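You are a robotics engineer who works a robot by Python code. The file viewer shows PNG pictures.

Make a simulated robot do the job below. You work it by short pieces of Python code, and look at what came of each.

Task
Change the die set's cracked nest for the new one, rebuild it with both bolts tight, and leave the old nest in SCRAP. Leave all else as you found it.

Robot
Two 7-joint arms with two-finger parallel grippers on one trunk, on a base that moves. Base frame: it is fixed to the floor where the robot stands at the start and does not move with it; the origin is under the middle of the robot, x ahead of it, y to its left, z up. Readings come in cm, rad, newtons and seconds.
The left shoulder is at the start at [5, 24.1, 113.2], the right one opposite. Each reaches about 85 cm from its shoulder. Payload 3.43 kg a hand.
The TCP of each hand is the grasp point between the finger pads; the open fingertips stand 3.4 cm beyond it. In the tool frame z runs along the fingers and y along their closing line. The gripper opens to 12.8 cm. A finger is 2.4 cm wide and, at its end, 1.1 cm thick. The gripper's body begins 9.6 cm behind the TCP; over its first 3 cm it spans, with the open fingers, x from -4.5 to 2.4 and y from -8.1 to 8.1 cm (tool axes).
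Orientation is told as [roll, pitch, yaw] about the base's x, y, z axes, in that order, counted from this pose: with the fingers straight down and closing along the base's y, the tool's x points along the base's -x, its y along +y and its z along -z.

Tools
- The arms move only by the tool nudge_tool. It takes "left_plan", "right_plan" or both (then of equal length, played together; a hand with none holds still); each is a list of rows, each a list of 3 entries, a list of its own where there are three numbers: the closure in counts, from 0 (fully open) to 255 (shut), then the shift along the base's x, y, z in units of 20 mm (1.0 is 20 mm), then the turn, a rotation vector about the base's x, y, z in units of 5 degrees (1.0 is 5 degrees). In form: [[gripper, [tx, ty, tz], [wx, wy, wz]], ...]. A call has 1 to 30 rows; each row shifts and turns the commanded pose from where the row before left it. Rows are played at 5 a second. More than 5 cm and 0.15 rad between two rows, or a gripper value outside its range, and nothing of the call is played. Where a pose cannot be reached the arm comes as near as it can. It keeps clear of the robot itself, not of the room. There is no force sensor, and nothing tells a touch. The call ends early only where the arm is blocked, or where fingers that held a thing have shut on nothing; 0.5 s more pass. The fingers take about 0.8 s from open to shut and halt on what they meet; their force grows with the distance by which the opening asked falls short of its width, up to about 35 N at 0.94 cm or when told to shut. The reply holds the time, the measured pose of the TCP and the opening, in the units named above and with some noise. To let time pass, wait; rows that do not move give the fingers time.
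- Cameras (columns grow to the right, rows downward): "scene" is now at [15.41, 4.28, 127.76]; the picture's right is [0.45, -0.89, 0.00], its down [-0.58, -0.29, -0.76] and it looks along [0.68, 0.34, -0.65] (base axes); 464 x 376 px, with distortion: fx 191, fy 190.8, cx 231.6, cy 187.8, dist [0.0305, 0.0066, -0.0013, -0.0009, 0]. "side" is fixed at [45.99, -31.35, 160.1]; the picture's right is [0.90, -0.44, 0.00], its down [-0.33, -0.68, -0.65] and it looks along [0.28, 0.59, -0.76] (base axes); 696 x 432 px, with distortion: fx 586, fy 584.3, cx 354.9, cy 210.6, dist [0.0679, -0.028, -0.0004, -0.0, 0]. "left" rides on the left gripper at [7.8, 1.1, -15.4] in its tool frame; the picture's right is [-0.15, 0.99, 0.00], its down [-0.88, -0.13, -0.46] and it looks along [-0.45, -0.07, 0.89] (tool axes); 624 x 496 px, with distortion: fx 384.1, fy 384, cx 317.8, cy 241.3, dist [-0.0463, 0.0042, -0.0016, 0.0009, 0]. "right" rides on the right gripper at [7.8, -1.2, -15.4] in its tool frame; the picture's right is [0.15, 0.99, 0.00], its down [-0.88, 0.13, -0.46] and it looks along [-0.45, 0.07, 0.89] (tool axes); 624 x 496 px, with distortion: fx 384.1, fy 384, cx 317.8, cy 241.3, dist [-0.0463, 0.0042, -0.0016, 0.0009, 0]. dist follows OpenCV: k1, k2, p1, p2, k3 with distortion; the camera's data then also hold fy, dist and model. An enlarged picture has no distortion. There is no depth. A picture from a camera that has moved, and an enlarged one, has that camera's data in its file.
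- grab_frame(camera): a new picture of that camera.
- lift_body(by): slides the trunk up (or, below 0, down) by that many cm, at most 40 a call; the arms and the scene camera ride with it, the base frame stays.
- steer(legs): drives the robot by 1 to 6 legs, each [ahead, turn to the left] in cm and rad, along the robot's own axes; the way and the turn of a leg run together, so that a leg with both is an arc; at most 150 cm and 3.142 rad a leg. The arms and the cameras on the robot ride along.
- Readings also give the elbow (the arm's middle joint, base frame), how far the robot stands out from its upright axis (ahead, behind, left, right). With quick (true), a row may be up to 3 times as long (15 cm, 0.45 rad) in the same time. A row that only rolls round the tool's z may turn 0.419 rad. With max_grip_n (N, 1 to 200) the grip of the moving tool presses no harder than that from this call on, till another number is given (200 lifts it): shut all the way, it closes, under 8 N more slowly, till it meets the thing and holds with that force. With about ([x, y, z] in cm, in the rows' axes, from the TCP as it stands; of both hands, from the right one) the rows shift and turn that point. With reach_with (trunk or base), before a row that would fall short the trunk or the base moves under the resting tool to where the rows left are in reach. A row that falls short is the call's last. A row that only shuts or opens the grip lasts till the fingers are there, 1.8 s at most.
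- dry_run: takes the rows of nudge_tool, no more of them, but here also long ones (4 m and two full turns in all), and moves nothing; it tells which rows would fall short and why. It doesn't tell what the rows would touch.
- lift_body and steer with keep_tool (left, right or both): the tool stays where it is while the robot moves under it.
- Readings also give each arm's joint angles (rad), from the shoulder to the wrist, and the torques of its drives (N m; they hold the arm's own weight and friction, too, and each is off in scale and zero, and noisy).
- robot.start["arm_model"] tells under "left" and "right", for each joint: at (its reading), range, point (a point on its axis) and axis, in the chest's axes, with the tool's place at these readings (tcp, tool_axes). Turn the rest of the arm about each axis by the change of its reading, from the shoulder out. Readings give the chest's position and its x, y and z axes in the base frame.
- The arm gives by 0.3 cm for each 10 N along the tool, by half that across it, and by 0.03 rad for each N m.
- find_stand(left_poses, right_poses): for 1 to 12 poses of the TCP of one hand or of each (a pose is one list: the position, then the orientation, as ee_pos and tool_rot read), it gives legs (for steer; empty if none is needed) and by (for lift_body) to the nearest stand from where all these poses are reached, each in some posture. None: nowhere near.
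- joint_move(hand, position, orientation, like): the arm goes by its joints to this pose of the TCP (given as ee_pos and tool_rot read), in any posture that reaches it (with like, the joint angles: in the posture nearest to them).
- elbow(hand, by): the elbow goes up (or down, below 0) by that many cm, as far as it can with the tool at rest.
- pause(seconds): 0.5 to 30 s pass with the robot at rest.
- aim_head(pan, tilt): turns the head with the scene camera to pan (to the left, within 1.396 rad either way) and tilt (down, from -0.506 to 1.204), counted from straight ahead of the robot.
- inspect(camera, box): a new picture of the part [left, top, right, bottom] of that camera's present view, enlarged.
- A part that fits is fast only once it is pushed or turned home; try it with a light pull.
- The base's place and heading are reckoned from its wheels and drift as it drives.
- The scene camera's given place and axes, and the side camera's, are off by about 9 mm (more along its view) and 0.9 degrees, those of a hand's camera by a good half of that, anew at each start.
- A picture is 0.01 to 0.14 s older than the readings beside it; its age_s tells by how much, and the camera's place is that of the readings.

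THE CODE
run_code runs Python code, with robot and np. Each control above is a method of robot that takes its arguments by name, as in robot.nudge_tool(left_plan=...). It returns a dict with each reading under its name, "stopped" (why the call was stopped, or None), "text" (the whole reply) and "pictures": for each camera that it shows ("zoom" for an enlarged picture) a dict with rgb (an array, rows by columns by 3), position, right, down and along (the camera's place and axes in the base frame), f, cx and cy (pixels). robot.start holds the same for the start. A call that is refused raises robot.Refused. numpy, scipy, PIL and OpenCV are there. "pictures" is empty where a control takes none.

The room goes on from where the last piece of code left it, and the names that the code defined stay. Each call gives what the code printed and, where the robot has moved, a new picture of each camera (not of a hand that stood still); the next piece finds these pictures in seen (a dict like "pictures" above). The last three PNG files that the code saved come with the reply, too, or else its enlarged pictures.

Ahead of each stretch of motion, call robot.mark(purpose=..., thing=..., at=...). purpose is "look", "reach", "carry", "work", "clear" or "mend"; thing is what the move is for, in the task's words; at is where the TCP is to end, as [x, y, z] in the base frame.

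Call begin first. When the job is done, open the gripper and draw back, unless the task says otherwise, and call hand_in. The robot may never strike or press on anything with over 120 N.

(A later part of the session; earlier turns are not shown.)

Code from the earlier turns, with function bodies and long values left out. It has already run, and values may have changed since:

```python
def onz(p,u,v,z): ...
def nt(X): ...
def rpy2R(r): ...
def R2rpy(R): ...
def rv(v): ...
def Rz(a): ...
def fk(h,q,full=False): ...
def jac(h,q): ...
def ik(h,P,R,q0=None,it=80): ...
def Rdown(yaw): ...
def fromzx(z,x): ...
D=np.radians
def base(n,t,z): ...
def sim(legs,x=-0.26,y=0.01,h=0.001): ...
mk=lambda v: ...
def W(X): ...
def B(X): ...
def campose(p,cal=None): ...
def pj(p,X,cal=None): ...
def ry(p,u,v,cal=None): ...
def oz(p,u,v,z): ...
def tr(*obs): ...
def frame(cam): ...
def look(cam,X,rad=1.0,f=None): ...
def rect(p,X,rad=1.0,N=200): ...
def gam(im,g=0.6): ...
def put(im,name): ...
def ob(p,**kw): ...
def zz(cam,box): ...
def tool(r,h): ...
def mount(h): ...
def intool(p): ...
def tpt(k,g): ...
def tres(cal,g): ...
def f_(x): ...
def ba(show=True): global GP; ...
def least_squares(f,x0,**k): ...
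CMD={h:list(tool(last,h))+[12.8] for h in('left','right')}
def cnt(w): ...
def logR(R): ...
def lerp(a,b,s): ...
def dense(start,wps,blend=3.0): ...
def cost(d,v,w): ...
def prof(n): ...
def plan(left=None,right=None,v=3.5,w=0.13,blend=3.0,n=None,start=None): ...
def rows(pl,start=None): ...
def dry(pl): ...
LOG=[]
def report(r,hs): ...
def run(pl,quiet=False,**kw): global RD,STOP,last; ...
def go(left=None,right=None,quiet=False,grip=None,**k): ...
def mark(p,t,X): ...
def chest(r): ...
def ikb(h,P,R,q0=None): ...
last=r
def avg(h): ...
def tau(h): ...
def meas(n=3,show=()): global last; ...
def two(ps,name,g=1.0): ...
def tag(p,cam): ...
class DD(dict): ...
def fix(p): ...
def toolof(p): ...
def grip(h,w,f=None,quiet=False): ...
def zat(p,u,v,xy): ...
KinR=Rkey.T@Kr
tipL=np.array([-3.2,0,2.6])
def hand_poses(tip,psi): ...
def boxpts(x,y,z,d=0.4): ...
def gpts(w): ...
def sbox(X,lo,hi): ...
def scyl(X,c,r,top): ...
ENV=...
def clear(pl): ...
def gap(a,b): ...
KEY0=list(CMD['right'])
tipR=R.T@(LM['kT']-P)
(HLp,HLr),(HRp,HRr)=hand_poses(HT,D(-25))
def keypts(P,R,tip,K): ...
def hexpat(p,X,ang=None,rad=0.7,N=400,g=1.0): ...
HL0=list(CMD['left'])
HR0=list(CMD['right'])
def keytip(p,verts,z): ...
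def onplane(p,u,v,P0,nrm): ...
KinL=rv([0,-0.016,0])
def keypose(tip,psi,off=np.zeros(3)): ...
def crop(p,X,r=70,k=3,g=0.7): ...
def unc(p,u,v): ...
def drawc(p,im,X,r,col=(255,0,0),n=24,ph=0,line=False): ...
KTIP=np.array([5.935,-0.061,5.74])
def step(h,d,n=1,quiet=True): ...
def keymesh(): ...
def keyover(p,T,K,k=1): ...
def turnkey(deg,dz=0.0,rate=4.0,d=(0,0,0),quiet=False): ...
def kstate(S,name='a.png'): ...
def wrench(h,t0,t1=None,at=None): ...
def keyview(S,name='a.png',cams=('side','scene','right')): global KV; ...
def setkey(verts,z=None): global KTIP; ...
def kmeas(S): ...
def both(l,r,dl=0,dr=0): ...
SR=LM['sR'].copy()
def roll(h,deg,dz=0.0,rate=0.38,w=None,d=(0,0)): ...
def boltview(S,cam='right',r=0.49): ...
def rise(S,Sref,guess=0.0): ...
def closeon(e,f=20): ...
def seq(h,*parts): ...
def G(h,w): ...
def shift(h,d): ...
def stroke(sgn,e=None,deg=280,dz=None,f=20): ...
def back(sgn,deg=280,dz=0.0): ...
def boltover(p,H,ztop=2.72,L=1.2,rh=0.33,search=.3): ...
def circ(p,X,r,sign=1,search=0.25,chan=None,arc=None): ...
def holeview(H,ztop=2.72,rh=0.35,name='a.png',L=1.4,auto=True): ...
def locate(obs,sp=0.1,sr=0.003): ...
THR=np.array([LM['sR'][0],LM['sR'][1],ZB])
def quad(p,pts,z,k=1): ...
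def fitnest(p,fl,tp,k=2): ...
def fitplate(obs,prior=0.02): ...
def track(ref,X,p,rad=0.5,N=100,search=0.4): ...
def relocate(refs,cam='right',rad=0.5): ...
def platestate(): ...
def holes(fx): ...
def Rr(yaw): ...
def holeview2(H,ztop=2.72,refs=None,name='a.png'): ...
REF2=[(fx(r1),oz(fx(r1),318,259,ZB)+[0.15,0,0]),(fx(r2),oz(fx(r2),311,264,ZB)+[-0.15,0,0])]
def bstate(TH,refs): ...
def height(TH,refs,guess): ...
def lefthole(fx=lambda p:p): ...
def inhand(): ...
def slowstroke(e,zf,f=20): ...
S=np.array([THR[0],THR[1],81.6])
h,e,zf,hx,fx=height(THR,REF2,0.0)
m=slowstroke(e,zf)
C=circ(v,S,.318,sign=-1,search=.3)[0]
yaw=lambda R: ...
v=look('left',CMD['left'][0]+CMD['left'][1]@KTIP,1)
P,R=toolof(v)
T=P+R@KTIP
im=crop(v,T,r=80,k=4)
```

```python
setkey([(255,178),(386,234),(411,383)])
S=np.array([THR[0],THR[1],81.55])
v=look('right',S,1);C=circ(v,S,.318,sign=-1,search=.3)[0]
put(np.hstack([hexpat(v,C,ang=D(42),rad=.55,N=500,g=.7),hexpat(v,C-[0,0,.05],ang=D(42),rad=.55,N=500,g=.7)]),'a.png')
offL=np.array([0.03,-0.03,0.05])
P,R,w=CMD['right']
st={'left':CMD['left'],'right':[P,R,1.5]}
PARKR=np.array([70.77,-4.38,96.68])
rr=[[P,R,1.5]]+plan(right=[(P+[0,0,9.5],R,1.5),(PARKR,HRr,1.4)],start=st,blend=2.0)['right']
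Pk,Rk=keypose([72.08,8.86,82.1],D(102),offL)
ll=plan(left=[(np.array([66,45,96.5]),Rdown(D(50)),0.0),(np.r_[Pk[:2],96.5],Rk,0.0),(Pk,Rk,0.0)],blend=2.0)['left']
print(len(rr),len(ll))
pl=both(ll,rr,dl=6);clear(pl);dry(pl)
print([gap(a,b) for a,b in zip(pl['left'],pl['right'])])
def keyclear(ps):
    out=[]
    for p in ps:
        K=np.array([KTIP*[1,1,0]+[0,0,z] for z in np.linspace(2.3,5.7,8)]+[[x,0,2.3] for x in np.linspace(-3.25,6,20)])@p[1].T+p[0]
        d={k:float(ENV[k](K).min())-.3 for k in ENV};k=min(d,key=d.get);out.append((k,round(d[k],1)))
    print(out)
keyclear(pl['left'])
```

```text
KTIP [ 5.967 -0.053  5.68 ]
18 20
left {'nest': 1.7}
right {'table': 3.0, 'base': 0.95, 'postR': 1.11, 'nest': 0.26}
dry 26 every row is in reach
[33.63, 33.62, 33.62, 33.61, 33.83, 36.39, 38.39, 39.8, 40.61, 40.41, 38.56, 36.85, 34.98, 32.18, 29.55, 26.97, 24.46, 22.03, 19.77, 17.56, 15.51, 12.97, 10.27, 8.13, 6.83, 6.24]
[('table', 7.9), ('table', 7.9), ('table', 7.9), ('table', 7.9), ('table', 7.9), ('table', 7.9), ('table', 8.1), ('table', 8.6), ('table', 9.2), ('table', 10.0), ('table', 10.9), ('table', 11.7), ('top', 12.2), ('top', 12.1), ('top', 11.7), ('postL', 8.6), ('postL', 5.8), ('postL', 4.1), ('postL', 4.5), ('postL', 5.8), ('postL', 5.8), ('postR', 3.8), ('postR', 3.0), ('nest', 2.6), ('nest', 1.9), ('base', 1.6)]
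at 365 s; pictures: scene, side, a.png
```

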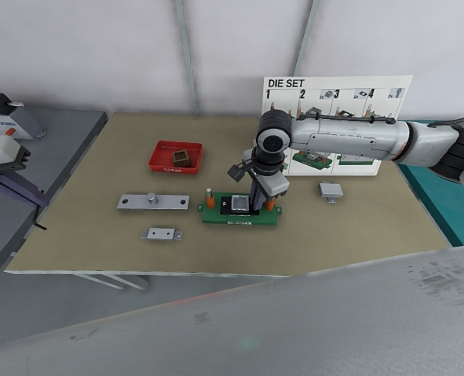

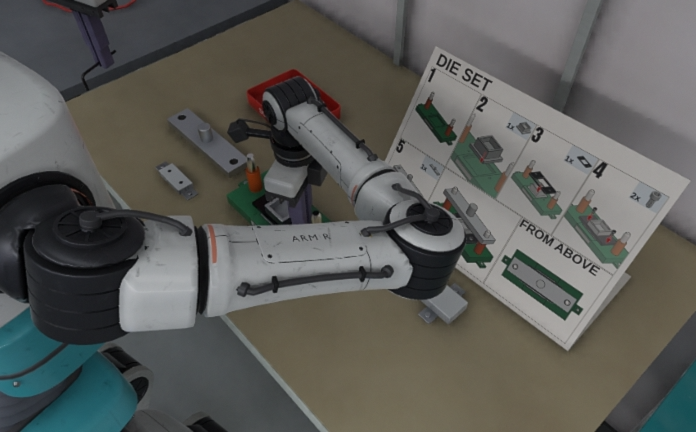

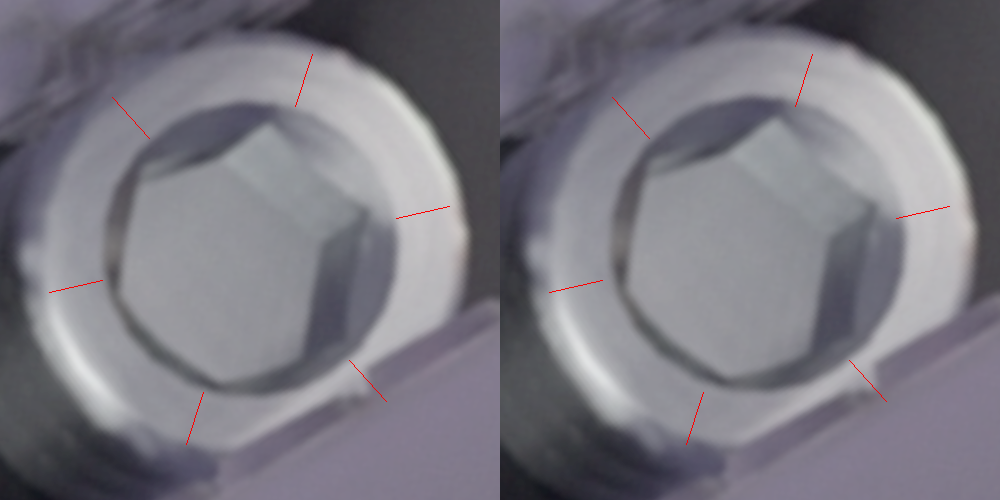

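```python
Pk,Rk=keypose([72.06,8.90,82.1],D(110),offL)
ll=plan(left=[(np.array([66,45,96.5]),Rdown(D(55)),0.0),(np.r_[Pk[:2],96.5],Rk,0.0),(Pk,Rk,0.0)],blend=2.0,v=3.2)['left']
pl=both(ll,rr,dl=6);clear(pl);dry(pl)
print([gap(a,b) for a,b in zip(pl['left'],pl['right'])]);keyclear(pl['left'])
for i in (23,37,38,39): print(LOG[i][1]['left_joint angles'])
print([j['range'] for j in robot.start['arm_model']['left']['joints']] if 'joints' in robot.start['arm_model']['left'] else robot.start['arm_model']['left'])
```

```text
left {'nest': 1.7}
right {'table': 3.0, 'base': 0.95, 'postR': 1.11, 'nest': 0.26}
dry 27 every row is in reach
[33.63, 33.62, 33.62, 33.61, 33.83, 36.39, 38.44, 39.94, 40.9, 40.87, 39.21, 37.72, 35.49, 32.97, 30.57, 28.21, 25.87, 23.57, 21.32, 19.03, 16.8, 14.88, 12.34, 9.88, 7.89, 6.64, 6.07]
[('table', 7.9), ('table', 7.9), ('table', 7.9), ('table', 7.9), ('table', 7.9), ('table', 7.9), ('table', 8.1), ('table', 8.5), ('table', 9.1), ('table', 9.9), ('table', 10.7), ('table', 11.5), ('top', 11.9), ('top', 11.8), ('top', 12.0), ('postL', 9.7), ('postL', 6.8), ('postL', 4.6), ('postL', 3.9), ('postL', 5.1), ('postL', 6.0), ('postL', 6.3), ('postR', 3.5), ('postR', 3.0), ('nest', 2.5), ('nest', 1.8), ('base', 1.6)]
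[1.527, -0.148, -1.789, 1.143, 1.63, -1.351, 2.115]
[1.532, -0.082, -1.813, 1.295, 1.609, -1.318, 2.642]
[1.861, -0.204, -2.206, 1.405, 2.053, -0.96, 2.971]
[2.0, -0.129, -2.03, 1.435, 2.107, -1.168, 2.616]
{'at': [-0.34662, 1.77884, 0.41731, 1.75091, 1.77448, -1.5975, 0.26197], 'range': [[-1.15192, 2.96706], [-0.40143, 2.56563], [-2.56563, 2.56563], [0.03491, 2.51327], [-2.86234, 2.86234], [-2.00713, 2.00713], [-3.00197, 3.00197]], 'point': [[5.0, 17.68, 0.0], [5.0, 24.12, 0.0], [5.65, 33.21, 1.81], [9.16, 54.28, 6.15], [18.93, 53.7, 6.81], [38.63, 48.44, 7.35], [38.63, 48.44, 1.85]], 'axis': [[0.0, -1.0, 0.0], [0.9405, 0.0, -0.3397], [-0.0702, -0.9784, -0.1943], [0.0774, 0.1888, -0.979], [-0.9658, 0.2577, -0.0267], [-0.2578, -0.9662, -0.0002], [-0.0001, -0.0002, 1.0]], 'slides': [False, False, False, False, False, False, False], 'tcp': [38.64, 48.45, -16.25], 'tool_axes': [[-1.0, -0.0011, -0.0001], [-0.0011, 1.0, 0.0002], [0.0001, 0.0002, -1.0]]}
at 365 s; pictures: scene, side
```

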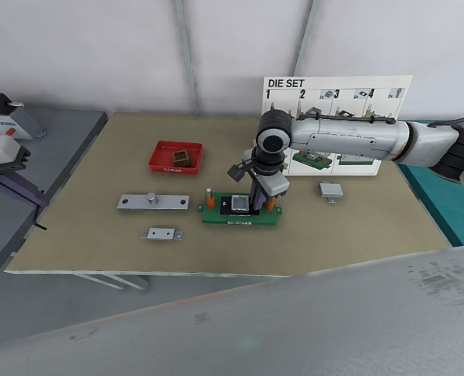

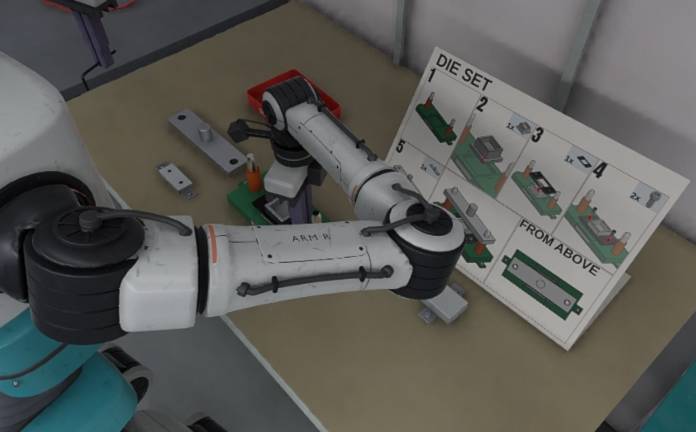

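```python
P,R,w=CMD['right']
mark('clear','right bolt',P+[0,0,9.0])
st={'left':CMD['left'],'right':[P,R,1.5]}
run({'right':[[P,R,1.5]]+plan(right=[(P+[0,0,9.0],R,1.5)],start=st,v=3.0)['right']},True,max_grip_n=200)
Pk,Rk=keypose([72.06,8.90,82.1],D(107),offL)
rr=plan(right=[(PARKR,HRr,1.4)])['right']
ll=plan(left=[(np.array([66,45,96.5]),Rdown(D(55)),0.0),(np.r_[Pk[:2],96.5],Rk,0.0),(Pk,Rk,0.0)],blend=2.0,v=3.2)['left']
pl=both(ll,rr);clear(pl);print(min(gap(a,b) for a,b in zip(pl['left'],pl['right'])))
mark('reach','right bolt, with the hex key',Pk)
run(pl)
T0=tau('left')
d=keyview(SR)
```

```text
left {'nest': 1.7}
right {'postR': 1.97}
6.13
left t 371.0 P [70.224 14.554 87.63 ] dP [ 0.016 -0.152 -0.004] dR mrad [ 1.3  2.5 -0. ] open 0.38 
   q [1.897, -0.218, -2.218, 1.417, 2.093, -0.948, 3.004] tau [17.78, 3.33, 3.48, -3.22, -0.38, 0.17, -0.16]
right t 371.0 P [70.865 -4.399 96.7  ] dP [ 0.095 -0.019  0.02 ] dR mrad [8.5 0.6 3. ] open 1.45 
   q [0.822, 1.513, -1.185, 1.794, 2.683, -1.11, 0.098] tau [6.68, 7.81, 5.68, 0.67, 0.93, -0.33, -0.05]
bolt - tip [ 0.038  0.107 -0.466] score 7.0 psi 106.9
at 371 s; pictures: scene, right, left, side, a.png
```

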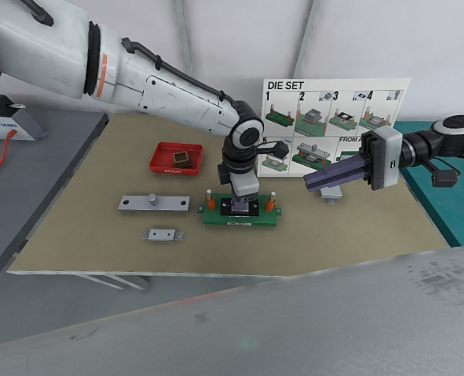

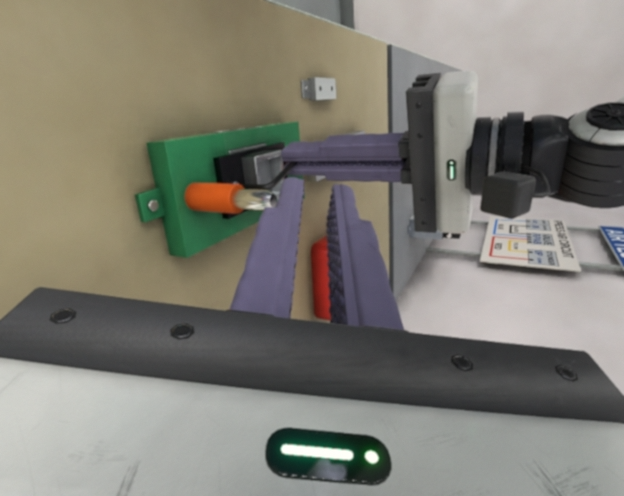

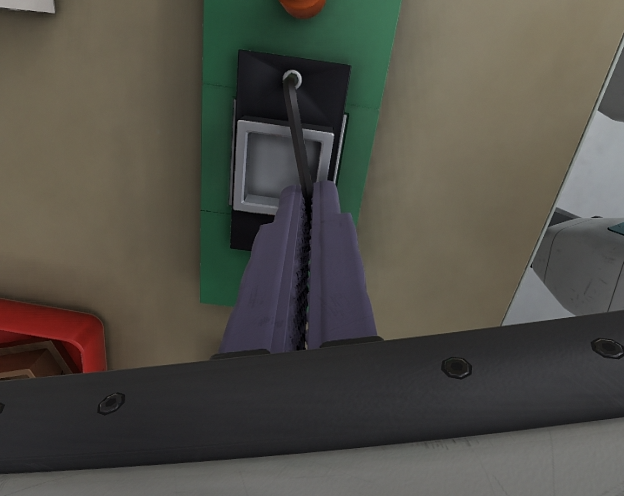

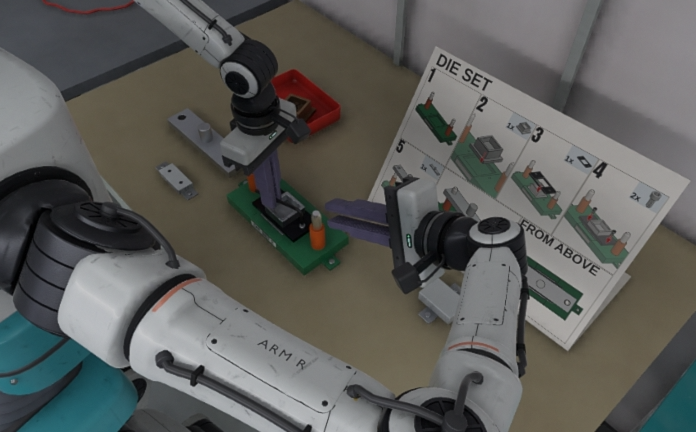

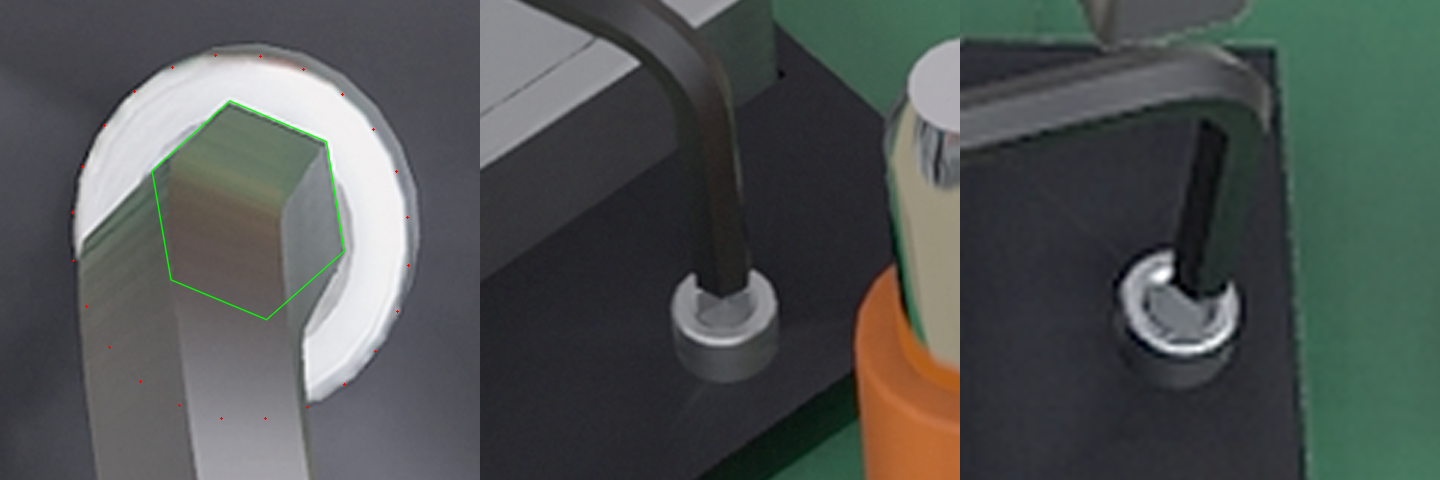

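```python
step('left',[0.015,0.07,-0.40],n=1)
T0=tau('left');d=keyview(SR);print(last['left_joint angles'],T0)
```

```text
bolt - tip [-0.004 -0.032 -0.133] score 7.0 psi 106.9
[1.89, -0.216, -2.224, 1.417, 2.086, -0.944, 3.004] [16.64  3.34  3.51 -3.22 -0.39  0.21 -0.03]
at 372 s; pictures: scene, left, side, a.png
```

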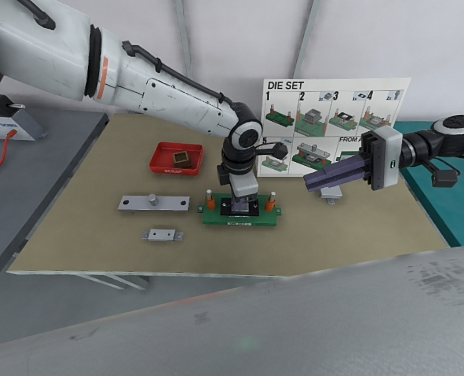

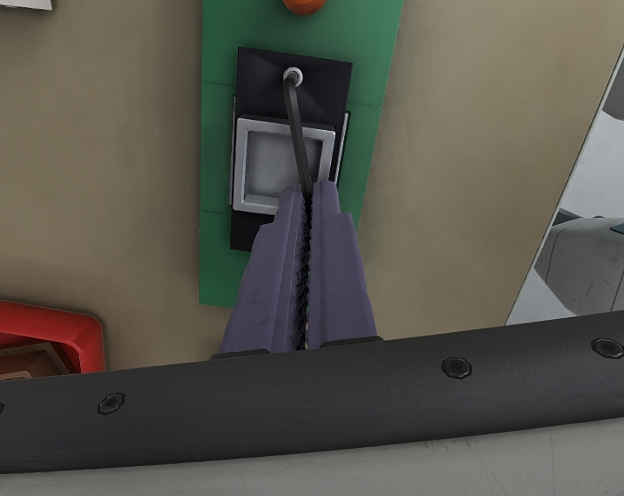

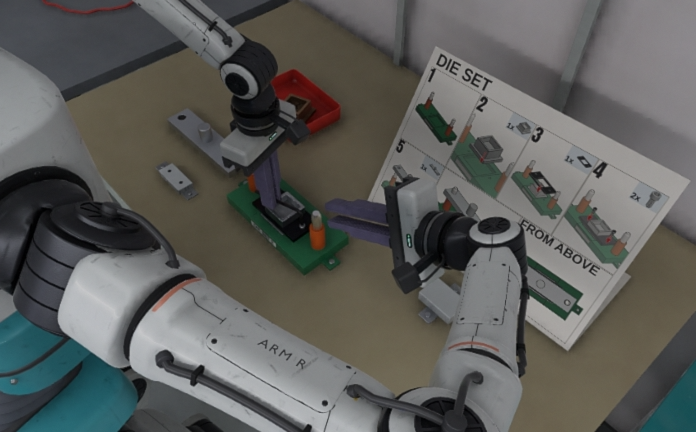

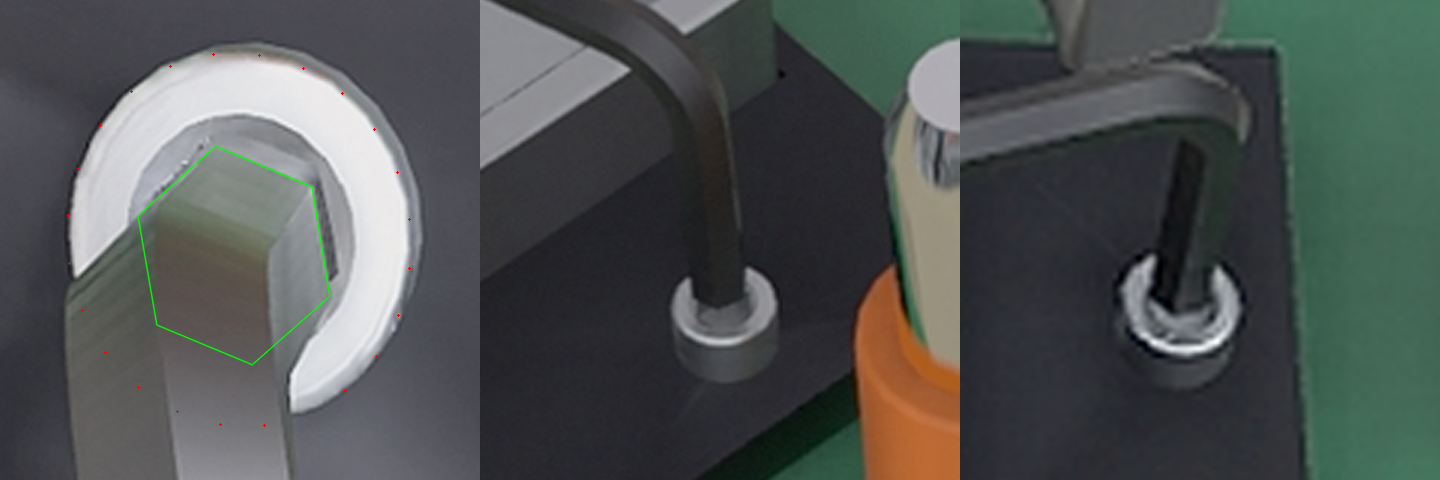

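```python
step('left',[0.0,-0.045,-0.22],n=1)
d=kstate(SR)
```

```text
F [-0.2 -0.1 -0.3] Ftool [0.  0.2 0.3] M at bolt [ 0.02 -0.01  0.01]
bolt - tip [ 0.001 -0.04   0.032] score 7.1 psi 106.9
at 372 s; pictures: scene, side, a.png
```

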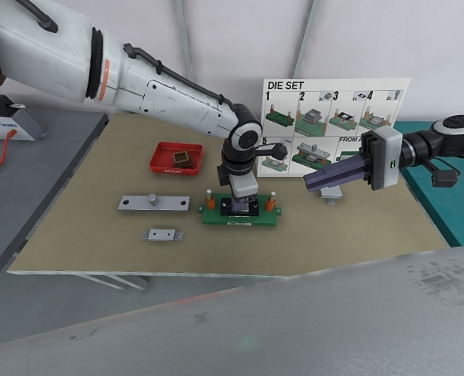

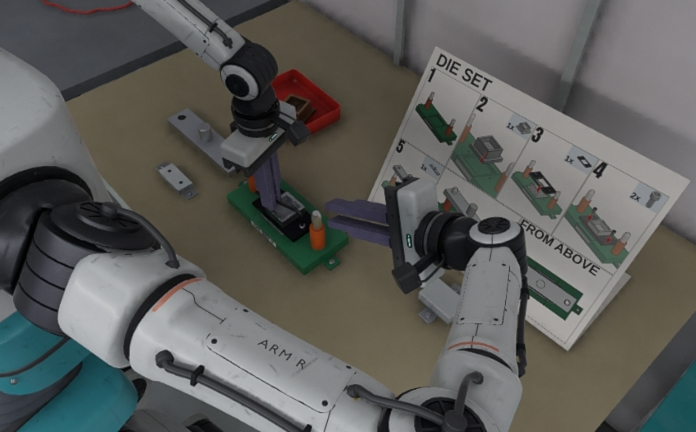

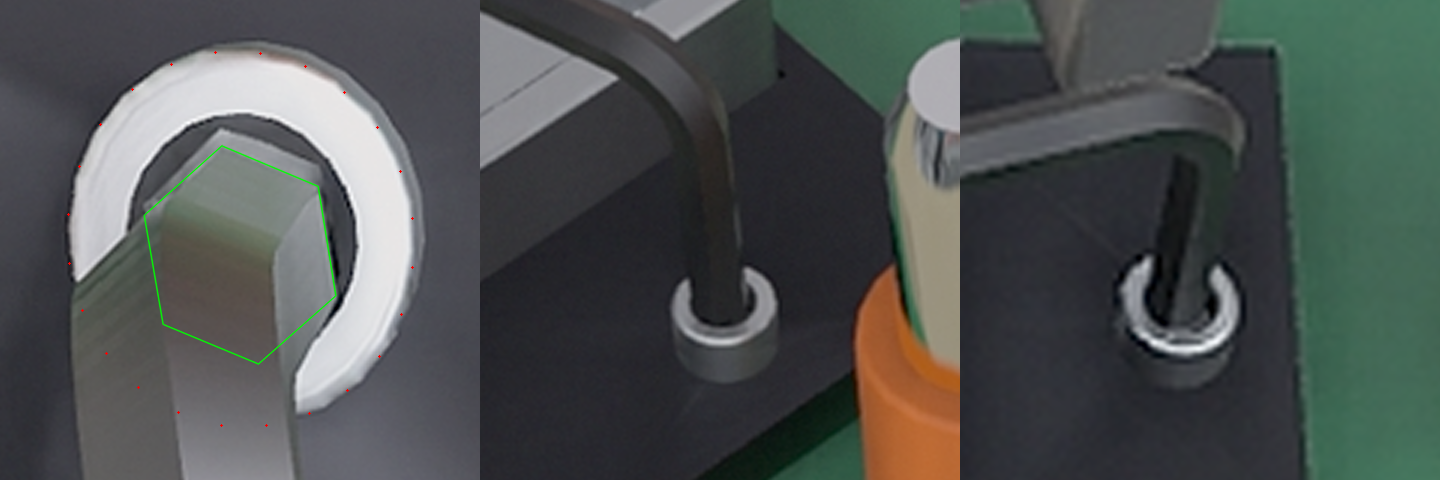

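```python
step('left',[0.0,-0.045,-0.33],n=2)
d=kstate(SR);print(CMD['left'][0],last['left_joint torques'])
```

```text
F [-0.2 -0.9 -1.6] Ftool [0.8 0.4 1.6] M at bolt [-0.01  0.   -0.03]
bolt - tip [-0.002  0.011  0.424] score 7.3 psi 106.9
[70.223 14.687 86.684] [16.09, 2.94, 3.47, -2.78, -0.3, 0.34, -0.09]
at 373 s; pictures: scene, left, side, a.png
```

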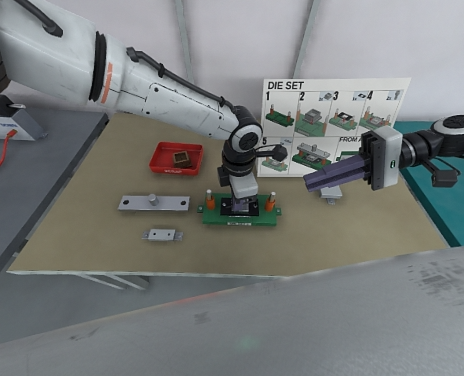

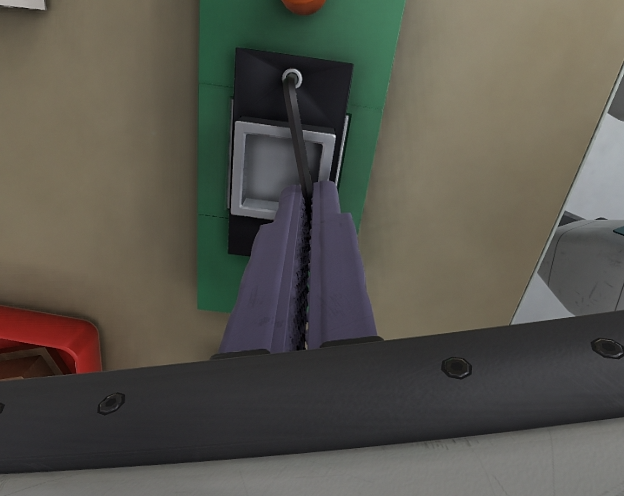

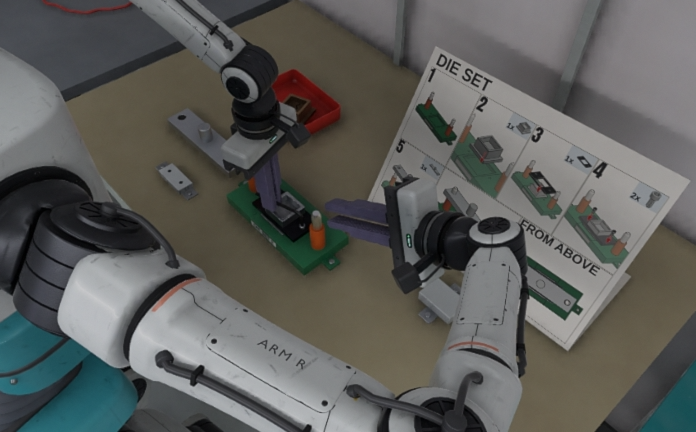

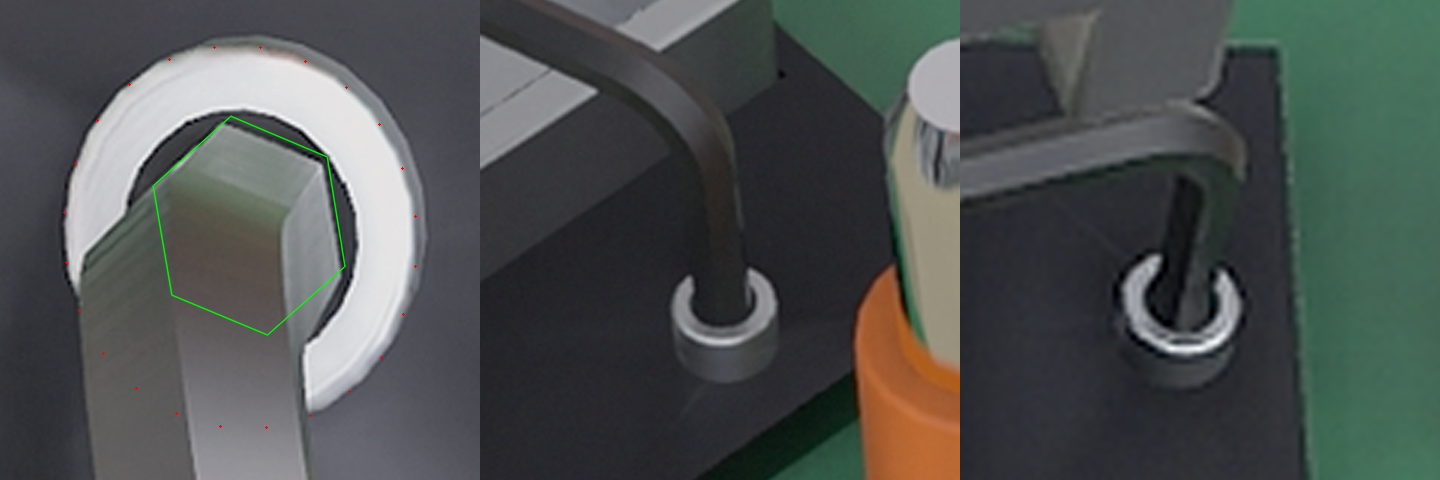

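```python
mark('work','right bolt, with the hex key',keypose(SR-[0,0,.4],D(70))[0])
ims=[]
turnkey(-6,rate=3,quiet=True);ims.append(kmeas(SR));print(last['left_joint torques'],last['left_joint angles'])
turnkey(-4,rate=2,quiet=True);ims.append(kmeas(SR));print(last['left_joint torques'],last['left_joint angles'])
put(np.hstack(ims),'a.png')
for i in range(26,39): print(yaw(LOG[i][0]['left'][1]),LOG[i][1]['left_joint torques'],LOG[i][1]['left_joint angles'])
```

```text
psi 101.0 lag mrad 0.7 bolt in tool [ 5.96 -0.08  5.3 ] Ft [-0.7  0.6 -2.5] Mz -0.11 t7 -0.17 open 0.38
[17.69, 1.79, 4.0, -3.5, -0.36, 0.05, -0.17] [1.857, -0.213, -2.215, 1.382, 2.065, -0.963, 2.89]
psi 97.0 lag mrad 2.6 bolt in tool [ 5.96 -0.09  5.29] Ft [0.7 1.  0.1] Mz -0.26 t7 -0.36 open 0.38
[17.76, 1.51, 3.64, -2.49, -0.24, 0.33, -0.36] [1.847, -0.208, -2.206, 1.374, 2.047, -0.972, 2.822]
60.0 [18.12, -1.09, 4.04, -0.71, -0.27, 0.12, -0.13] [1.511, -0.15, -1.796, 1.133, 1.62, -1.34, 2.108]
62.0 [18.66, -0.28, 4.49, 0.03, -0.06, 0.35, -0.1] [1.511, -0.147, -1.796, 1.143, 1.616, -1.34, 2.149]
64.0 [17.9, -1.03, 4.39, -0.76, -0.1, 0.15, -0.1] [1.513, -0.138, -1.798, 1.162, 1.613, -1.339, 2.194]
66.0 [18.14, -0.69, 4.53, -0.78, -0.19, 0.03, -0.16] [1.515, -0.129, -1.796, 1.176, 1.609, -1.337, 2.238]
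68.0 [18.34, -0.65, 4.66, 0.52, 0.09, 0.06, -0.09] [1.515, -0.122, -1.796, 1.194, 1.606, -1.337, 2.283]
70.0 [18.08, -1.3, 4.5, -0.75, -0.11, 0.03, -0.08] [1.515, -0.117, -1.794, 1.201, 1.607, -1.339, 2.323]
72.5 [17.36, -1.12, 4.74, -0.15, 0.24, 0.15, -0.19] [1.517, -0.11, -1.796, 1.225, 1.6, -1.337, 2.386]
75.0 [17.87, 0.13, 4.71, 0.24, -0.09, -0.07, -0.13] [1.517, -0.094, -1.794, 1.25, 1.595, -1.328, 2.436]
77.5 [17.77, -0.44, 4.96, 0.11, -0.07, 0.41, -0.09] [1.531, -0.096, -1.815, 1.257, 1.616, -1.316, 2.482]
80.0 [18.38, 0.29, 4.72, -0.03, -0.3, 0.33, -0.04] [1.532, -0.093, -1.815, 1.269, 1.613, -1.316, 2.532]
82.5 [18.06, -0.08, 4.75, -1.27, -0.48, -0.03, -0.03] [1.532, -0.086, -1.815, 1.285, 1.609, -1.314, 2.585]
85.0 [20.02, 0.31, 4.86, -1.05, -0.78, -0.02, 0.05] [1.532, -0.082, -1.813, 1.295, 1.609, -1.318, 2.642]
105.0 [17.25, 2.43, 3.69, -4.31, -0.55, 0.19, -0.03] [1.861, -0.204, -2.206, 1.405, 2.053, -0.96, 2.971]
at 374 s; pictures: scene, left, side, a.png
```

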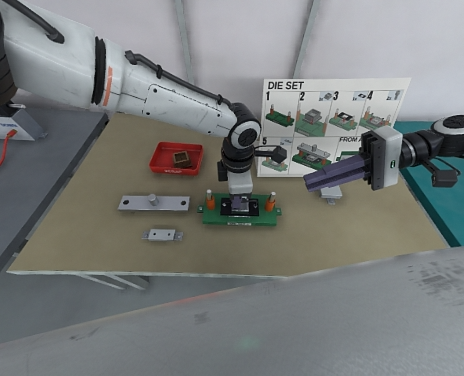

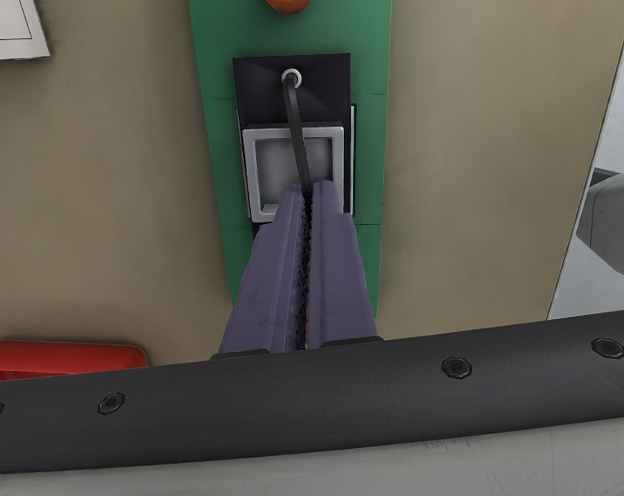

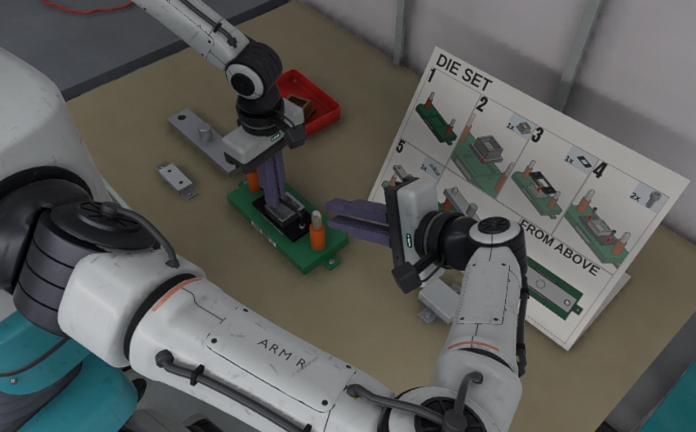

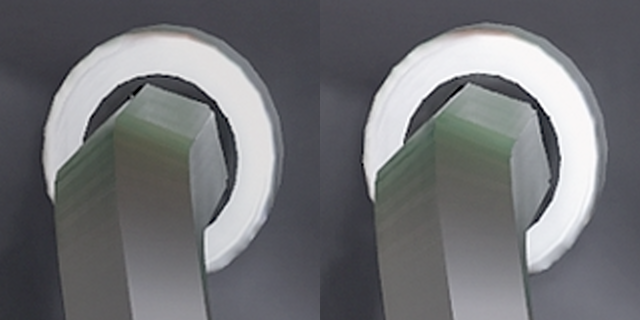

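```python
def Mz(S): return wrench('left',T0,at=S)[1][2]
ims=[]
for k in range(4):
    turnkey(-4,rate=2,quiet=True);ims.append(kmeas(SR));print('   ',last['left_joint torques'])
    if abs(Mz(SR))>0.8: break
put(np.hstack(ims),'a.png')
```

```text
psi 93.0 lag mrad 3.4 bolt in tool [ 5.95 -0.08  5.45] Ft [-0.8  1.3 -4.9] Mz -0.1 t7 -0.19 open 0.38
    [19.19, 2.57, 4.62, -2.75, -0.23, 0.13, -0.19]
psi 89.0 lag mrad 3.1 bolt in tool [ 5.95 -0.09  5.42] Ft [ 0.4  0.8 -0.3] Mz -0.06 t7 -0.13 open 0.38
    [18.21, 2.22, 3.53, -2.36, -0.23, 0.27, -0.13]
psi 85.0 lag mrad -0.0 bolt in tool [ 5.95 -0.09  5.37] Ft [-0.2  1.2 -0.5] Mz -0.14 t7 -0.22 open 0.38
    [17.94, 1.52, 3.5, -2.11, -0.34, -0.01, -0.22]
psi 81.0 lag mrad 0.9 bolt in tool [ 5.96 -0.07  5.29] Ft [1.7 1.  0.4] Mz -0.13 t7 -0.22 open 0.38
    [17.28, 1.41, 3.88, -2.32, -0.04, 0.44, -0.22]
at 377 s; pictures: scene, left, side, a.png
```

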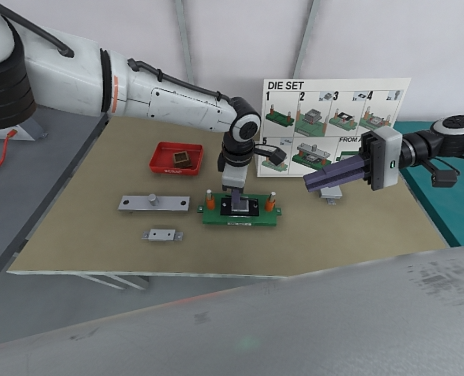

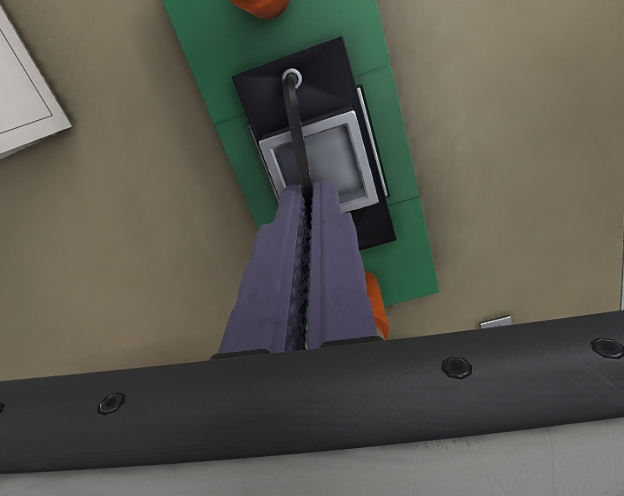

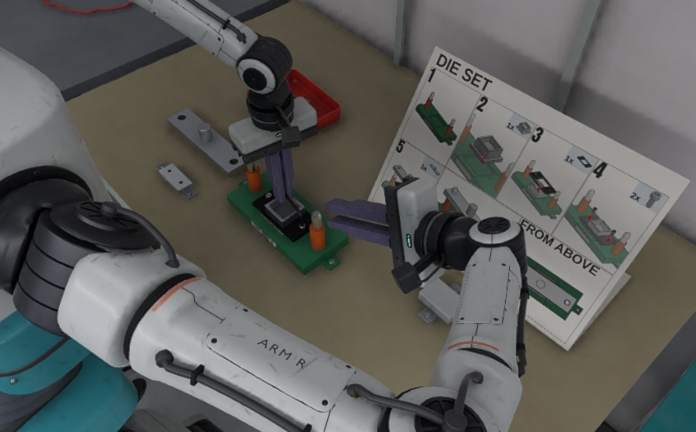

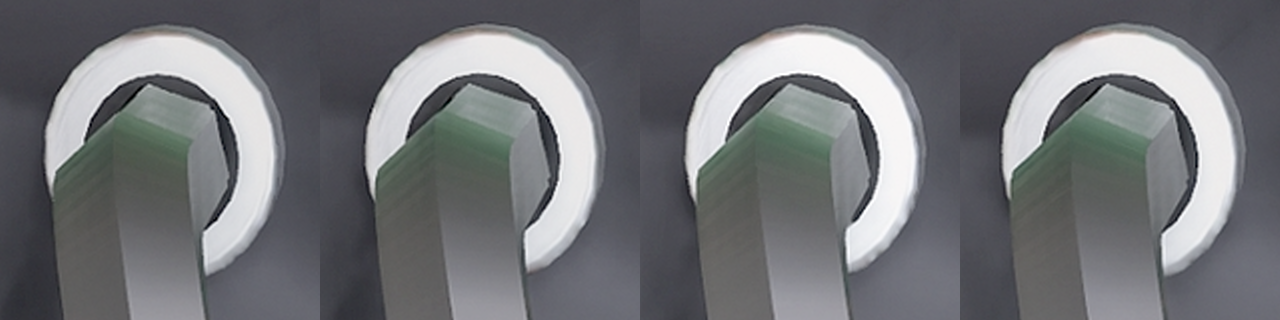

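```python
ims=[]
for k in range(7):
    turnkey(-5,rate=2.5,quiet=True);ims.append(kmeas(SR));print('   ',last['left_joint torques'])
    if abs(Mz(SR))>0.7: break
put(np.hstack(ims[-4:]),'a.png')
```

```text
psi 76.0 lag mrad 1.1 bolt in tool [ 5.95 -0.07  5.31] Ft [2.3 0.3 1.9] Mz -0.08 t7 -0.11 open 0.38
    [17.48, 0.91, 3.72, -1.72, -0.12, 0.58, -0.11]
psi 71.0 lag mrad -3.7 bolt in tool [ 5.95 -0.07  5.35] Ft [ 0.1  1.  -2.2] Mz -0.22 t7 -0.3 open 0.38
    [17.8, 1.05, 4.11, -2.86, -0.31, 0.03, -0.3]
psi 66.0 lag mrad 2.7 bolt in tool [ 5.95 -0.08  5.26] Ft [1.5 1.5 0.5] Mz -0.29 t7 -0.4 open 0.38
    [16.27, 0.63, 3.71, -2.12, -0.07, 0.05, -0.4]
psi 61.0 lag mrad 7.9 bolt in tool [ 5.95 -0.1   5.3 ] Ft [ 0.8  0.6 -0.2] Mz -0.41 t7 -0.46 open 0.38
    [17.52, 1.6, 3.72, -1.94, -0.38, 0.16, -0.46]
psi 56.0 lag mrad 6.1 bolt in tool [ 5.95 -0.11  5.35] Ft [ 1.7  0.8 -0.2] Mz -0.44 t7 -0.49 open 0.38
    [17.77, 0.7, 3.95, -1.35, -0.16, 0.19, -0.49]
psi 51.0 lag mrad 4.4 bolt in tool [ 5.94 -0.11  5.31] Ft [2.1 0.6 1.5] Mz -0.45 t7 -0.49 open 0.38
    [17.04, 0.28, 3.6, -1.01, -0.21, 0.17, -0.49]
psi 46.0 lag mrad 3.7 bolt in tool [ 5.94 -0.12  5.3 ] Ft [2.4 0.2 2.9] Mz -0.53 t7 -0.54 open 0.38
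    [16.73, -0.38, 3.36, -0.7, -0.27, 0.22, -0.54]
at 382 s; pictures: scene, left, side, a.png
```

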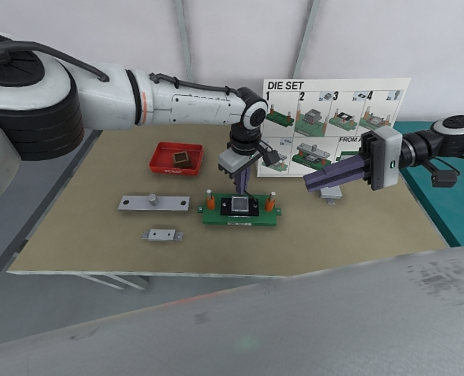

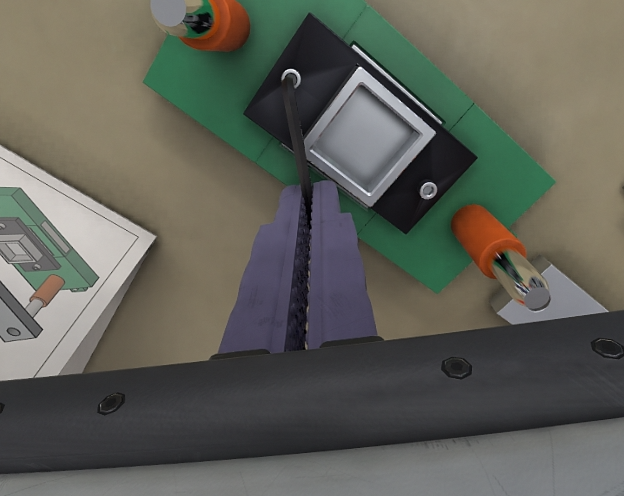

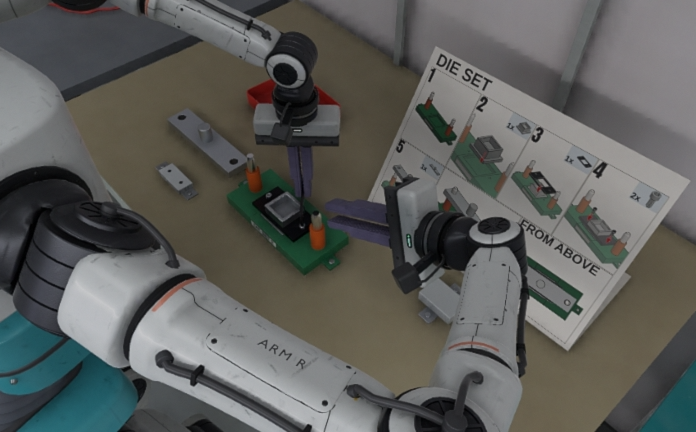

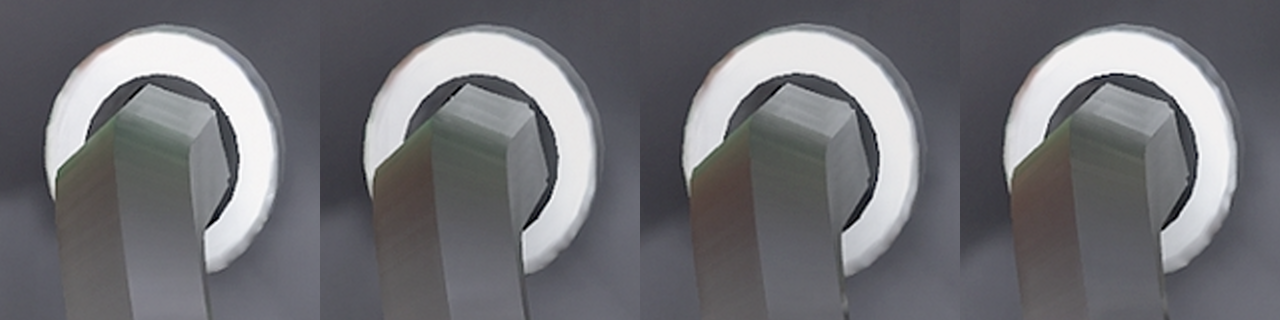

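```python
def keyrows(deg,rate=2.5):
    P,R,w=CMD['left'];c=P+R@KTIP;n=max(1,int(np.ceil(abs(deg)/rate)))
    return [[c+Rz(D(deg)*s)@(P-c),Rz(D(deg)*s)@R,w] for s in np.arange(1,n+1)/n]
dry({'left':keyrows(-40)});clear({'left':keyrows(-40)})
for i in range(17,23): print(yaw(LOG[i][0]['left'][1]),LOG[i][1]['left_joint torques'])
print(last['left_joint angles'])
ims=[]
for k in range(2):
    turnkey(-5,rate=2.5,quiet=True);ims.append(kmeas(SR));print('   ',last['left_joint torques'],last['left_joint angles'])
    if abs(Mz(SR))>0.9: break
put(np.hstack(ims[-4:]),'a.png')
put(robot.inspect(camera='side',box=[370,40,696,360])['pictures']['zoom']['rgb'],'b.png')
```

```text
dry 16 every row is in reach
left {'base': 3.14, 'nest': 0.79}
-60.0 [17.94, -1.22, 3.9, -0.04, -0.39, 0.14, -0.03]
-60.0 [17.56, -1.7, 3.88, -0.26, -0.36, 0.13, -0.18]
-60.0 [18.18, -0.67, 4.46, -0.8, -0.5, 0.46, -0.23]
-52.0 [18.22, -1.66, 3.38, -0.06, -0.61, 0.52, 0.02]
-44.0 [18.32, -1.34, 4.17, 0.03, -0.28, 0.56, 0.02]
0.0 [21.3, -0.94, 5.0, -1.46, -0.45, 0.57, 0.1]
[1.653, -0.257, -2.046, 1.026, 1.932, -1.194, 1.778]
psi 41.0 lag mrad 1.9 bolt in tool [ 5.94 -0.1   5.31] Ft [ 2.7 -0.8  2.6] Mz -0.68 t7 -0.64 open 0.38
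    [16.62, -0.15, 3.66, -0.93, -0.16, 0.49, -0.64] [1.637, -0.276, -2.033, 0.986, 1.922, -1.211, 1.677]
psi 36.0 lag mrad 8.3 bolt in tool [ 5.93 -0.1   5.37] Ft [ 2.7 -1.3  0.5] Mz -0.63 t7 -0.55 open 0.38
    [18.19, -0.64, 4.15, -1.01, 0.03, 0.6, -0.55] [1.625, -0.291, -2.023, 0.949, 1.913, -1.227, 1.585]
at 383 s; pictures: scene, left, side, a.png, b.png
```

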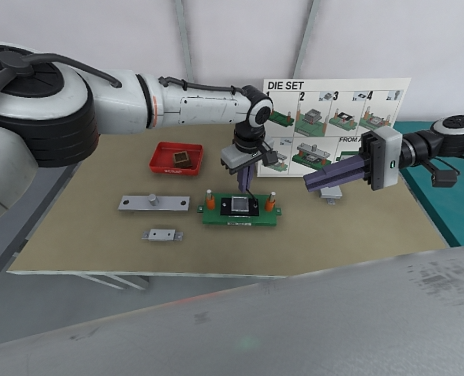

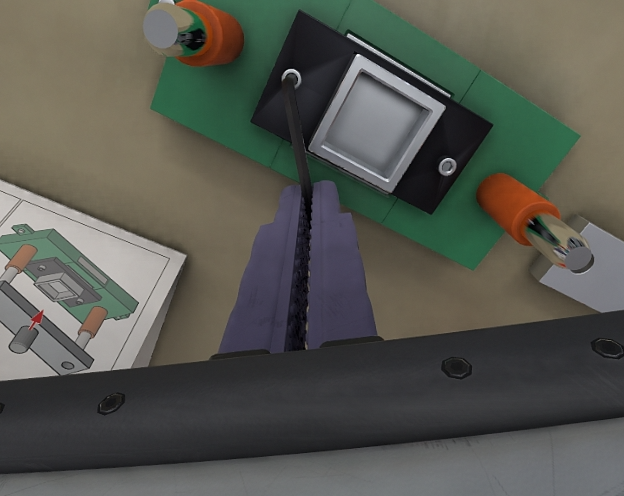

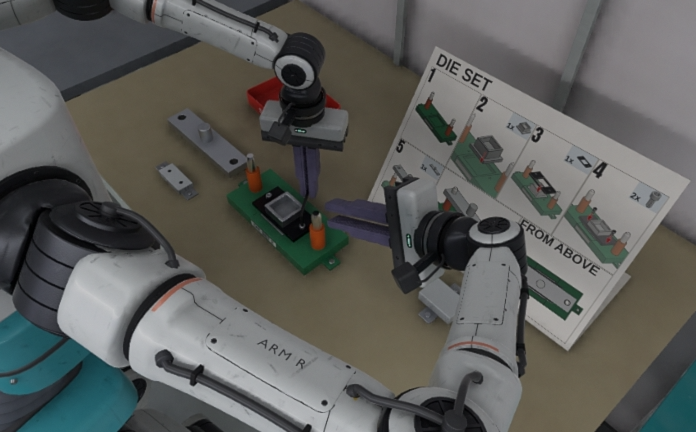

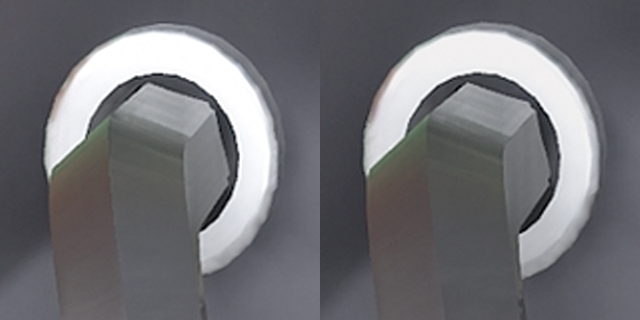

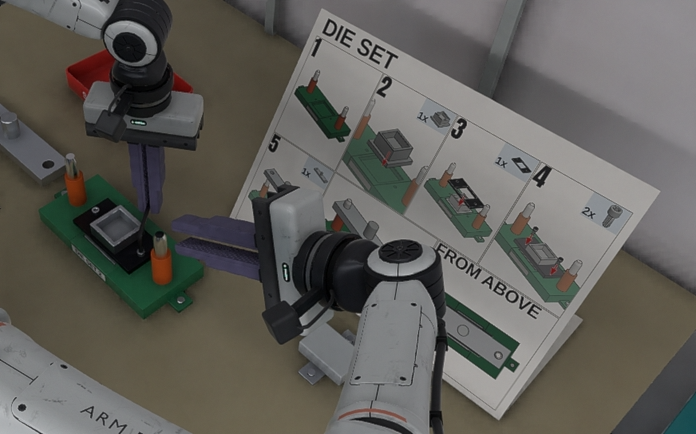

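```python
put(robot.inspect(camera='scene',box=[254,128,340,182])['pictures']['zoom']['rgb'],'a.png')
put(robot.inspect(camera='left',box=[0,140,200,380])['pictures']['zoom']['rgb'],'b.png')
import os;print([f for f in os.listdir('.') if f.endswith('png')])
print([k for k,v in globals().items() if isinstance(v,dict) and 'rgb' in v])
```

```text
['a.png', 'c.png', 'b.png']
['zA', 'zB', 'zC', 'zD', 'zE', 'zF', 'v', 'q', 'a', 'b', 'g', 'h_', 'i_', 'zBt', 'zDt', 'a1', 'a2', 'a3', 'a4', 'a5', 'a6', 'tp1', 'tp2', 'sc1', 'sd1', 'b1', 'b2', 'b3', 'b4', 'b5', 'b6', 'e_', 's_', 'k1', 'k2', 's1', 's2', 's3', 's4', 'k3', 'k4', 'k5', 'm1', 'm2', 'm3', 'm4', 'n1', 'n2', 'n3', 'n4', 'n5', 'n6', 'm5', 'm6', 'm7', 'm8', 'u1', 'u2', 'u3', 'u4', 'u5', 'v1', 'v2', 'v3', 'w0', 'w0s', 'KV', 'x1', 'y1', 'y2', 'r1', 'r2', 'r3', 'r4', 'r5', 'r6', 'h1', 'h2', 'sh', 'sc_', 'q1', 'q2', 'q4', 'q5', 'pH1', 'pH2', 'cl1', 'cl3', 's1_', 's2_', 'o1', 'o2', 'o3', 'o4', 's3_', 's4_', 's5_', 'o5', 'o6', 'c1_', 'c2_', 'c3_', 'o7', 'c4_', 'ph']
at 383 s; pictures: a.png, b.png
```

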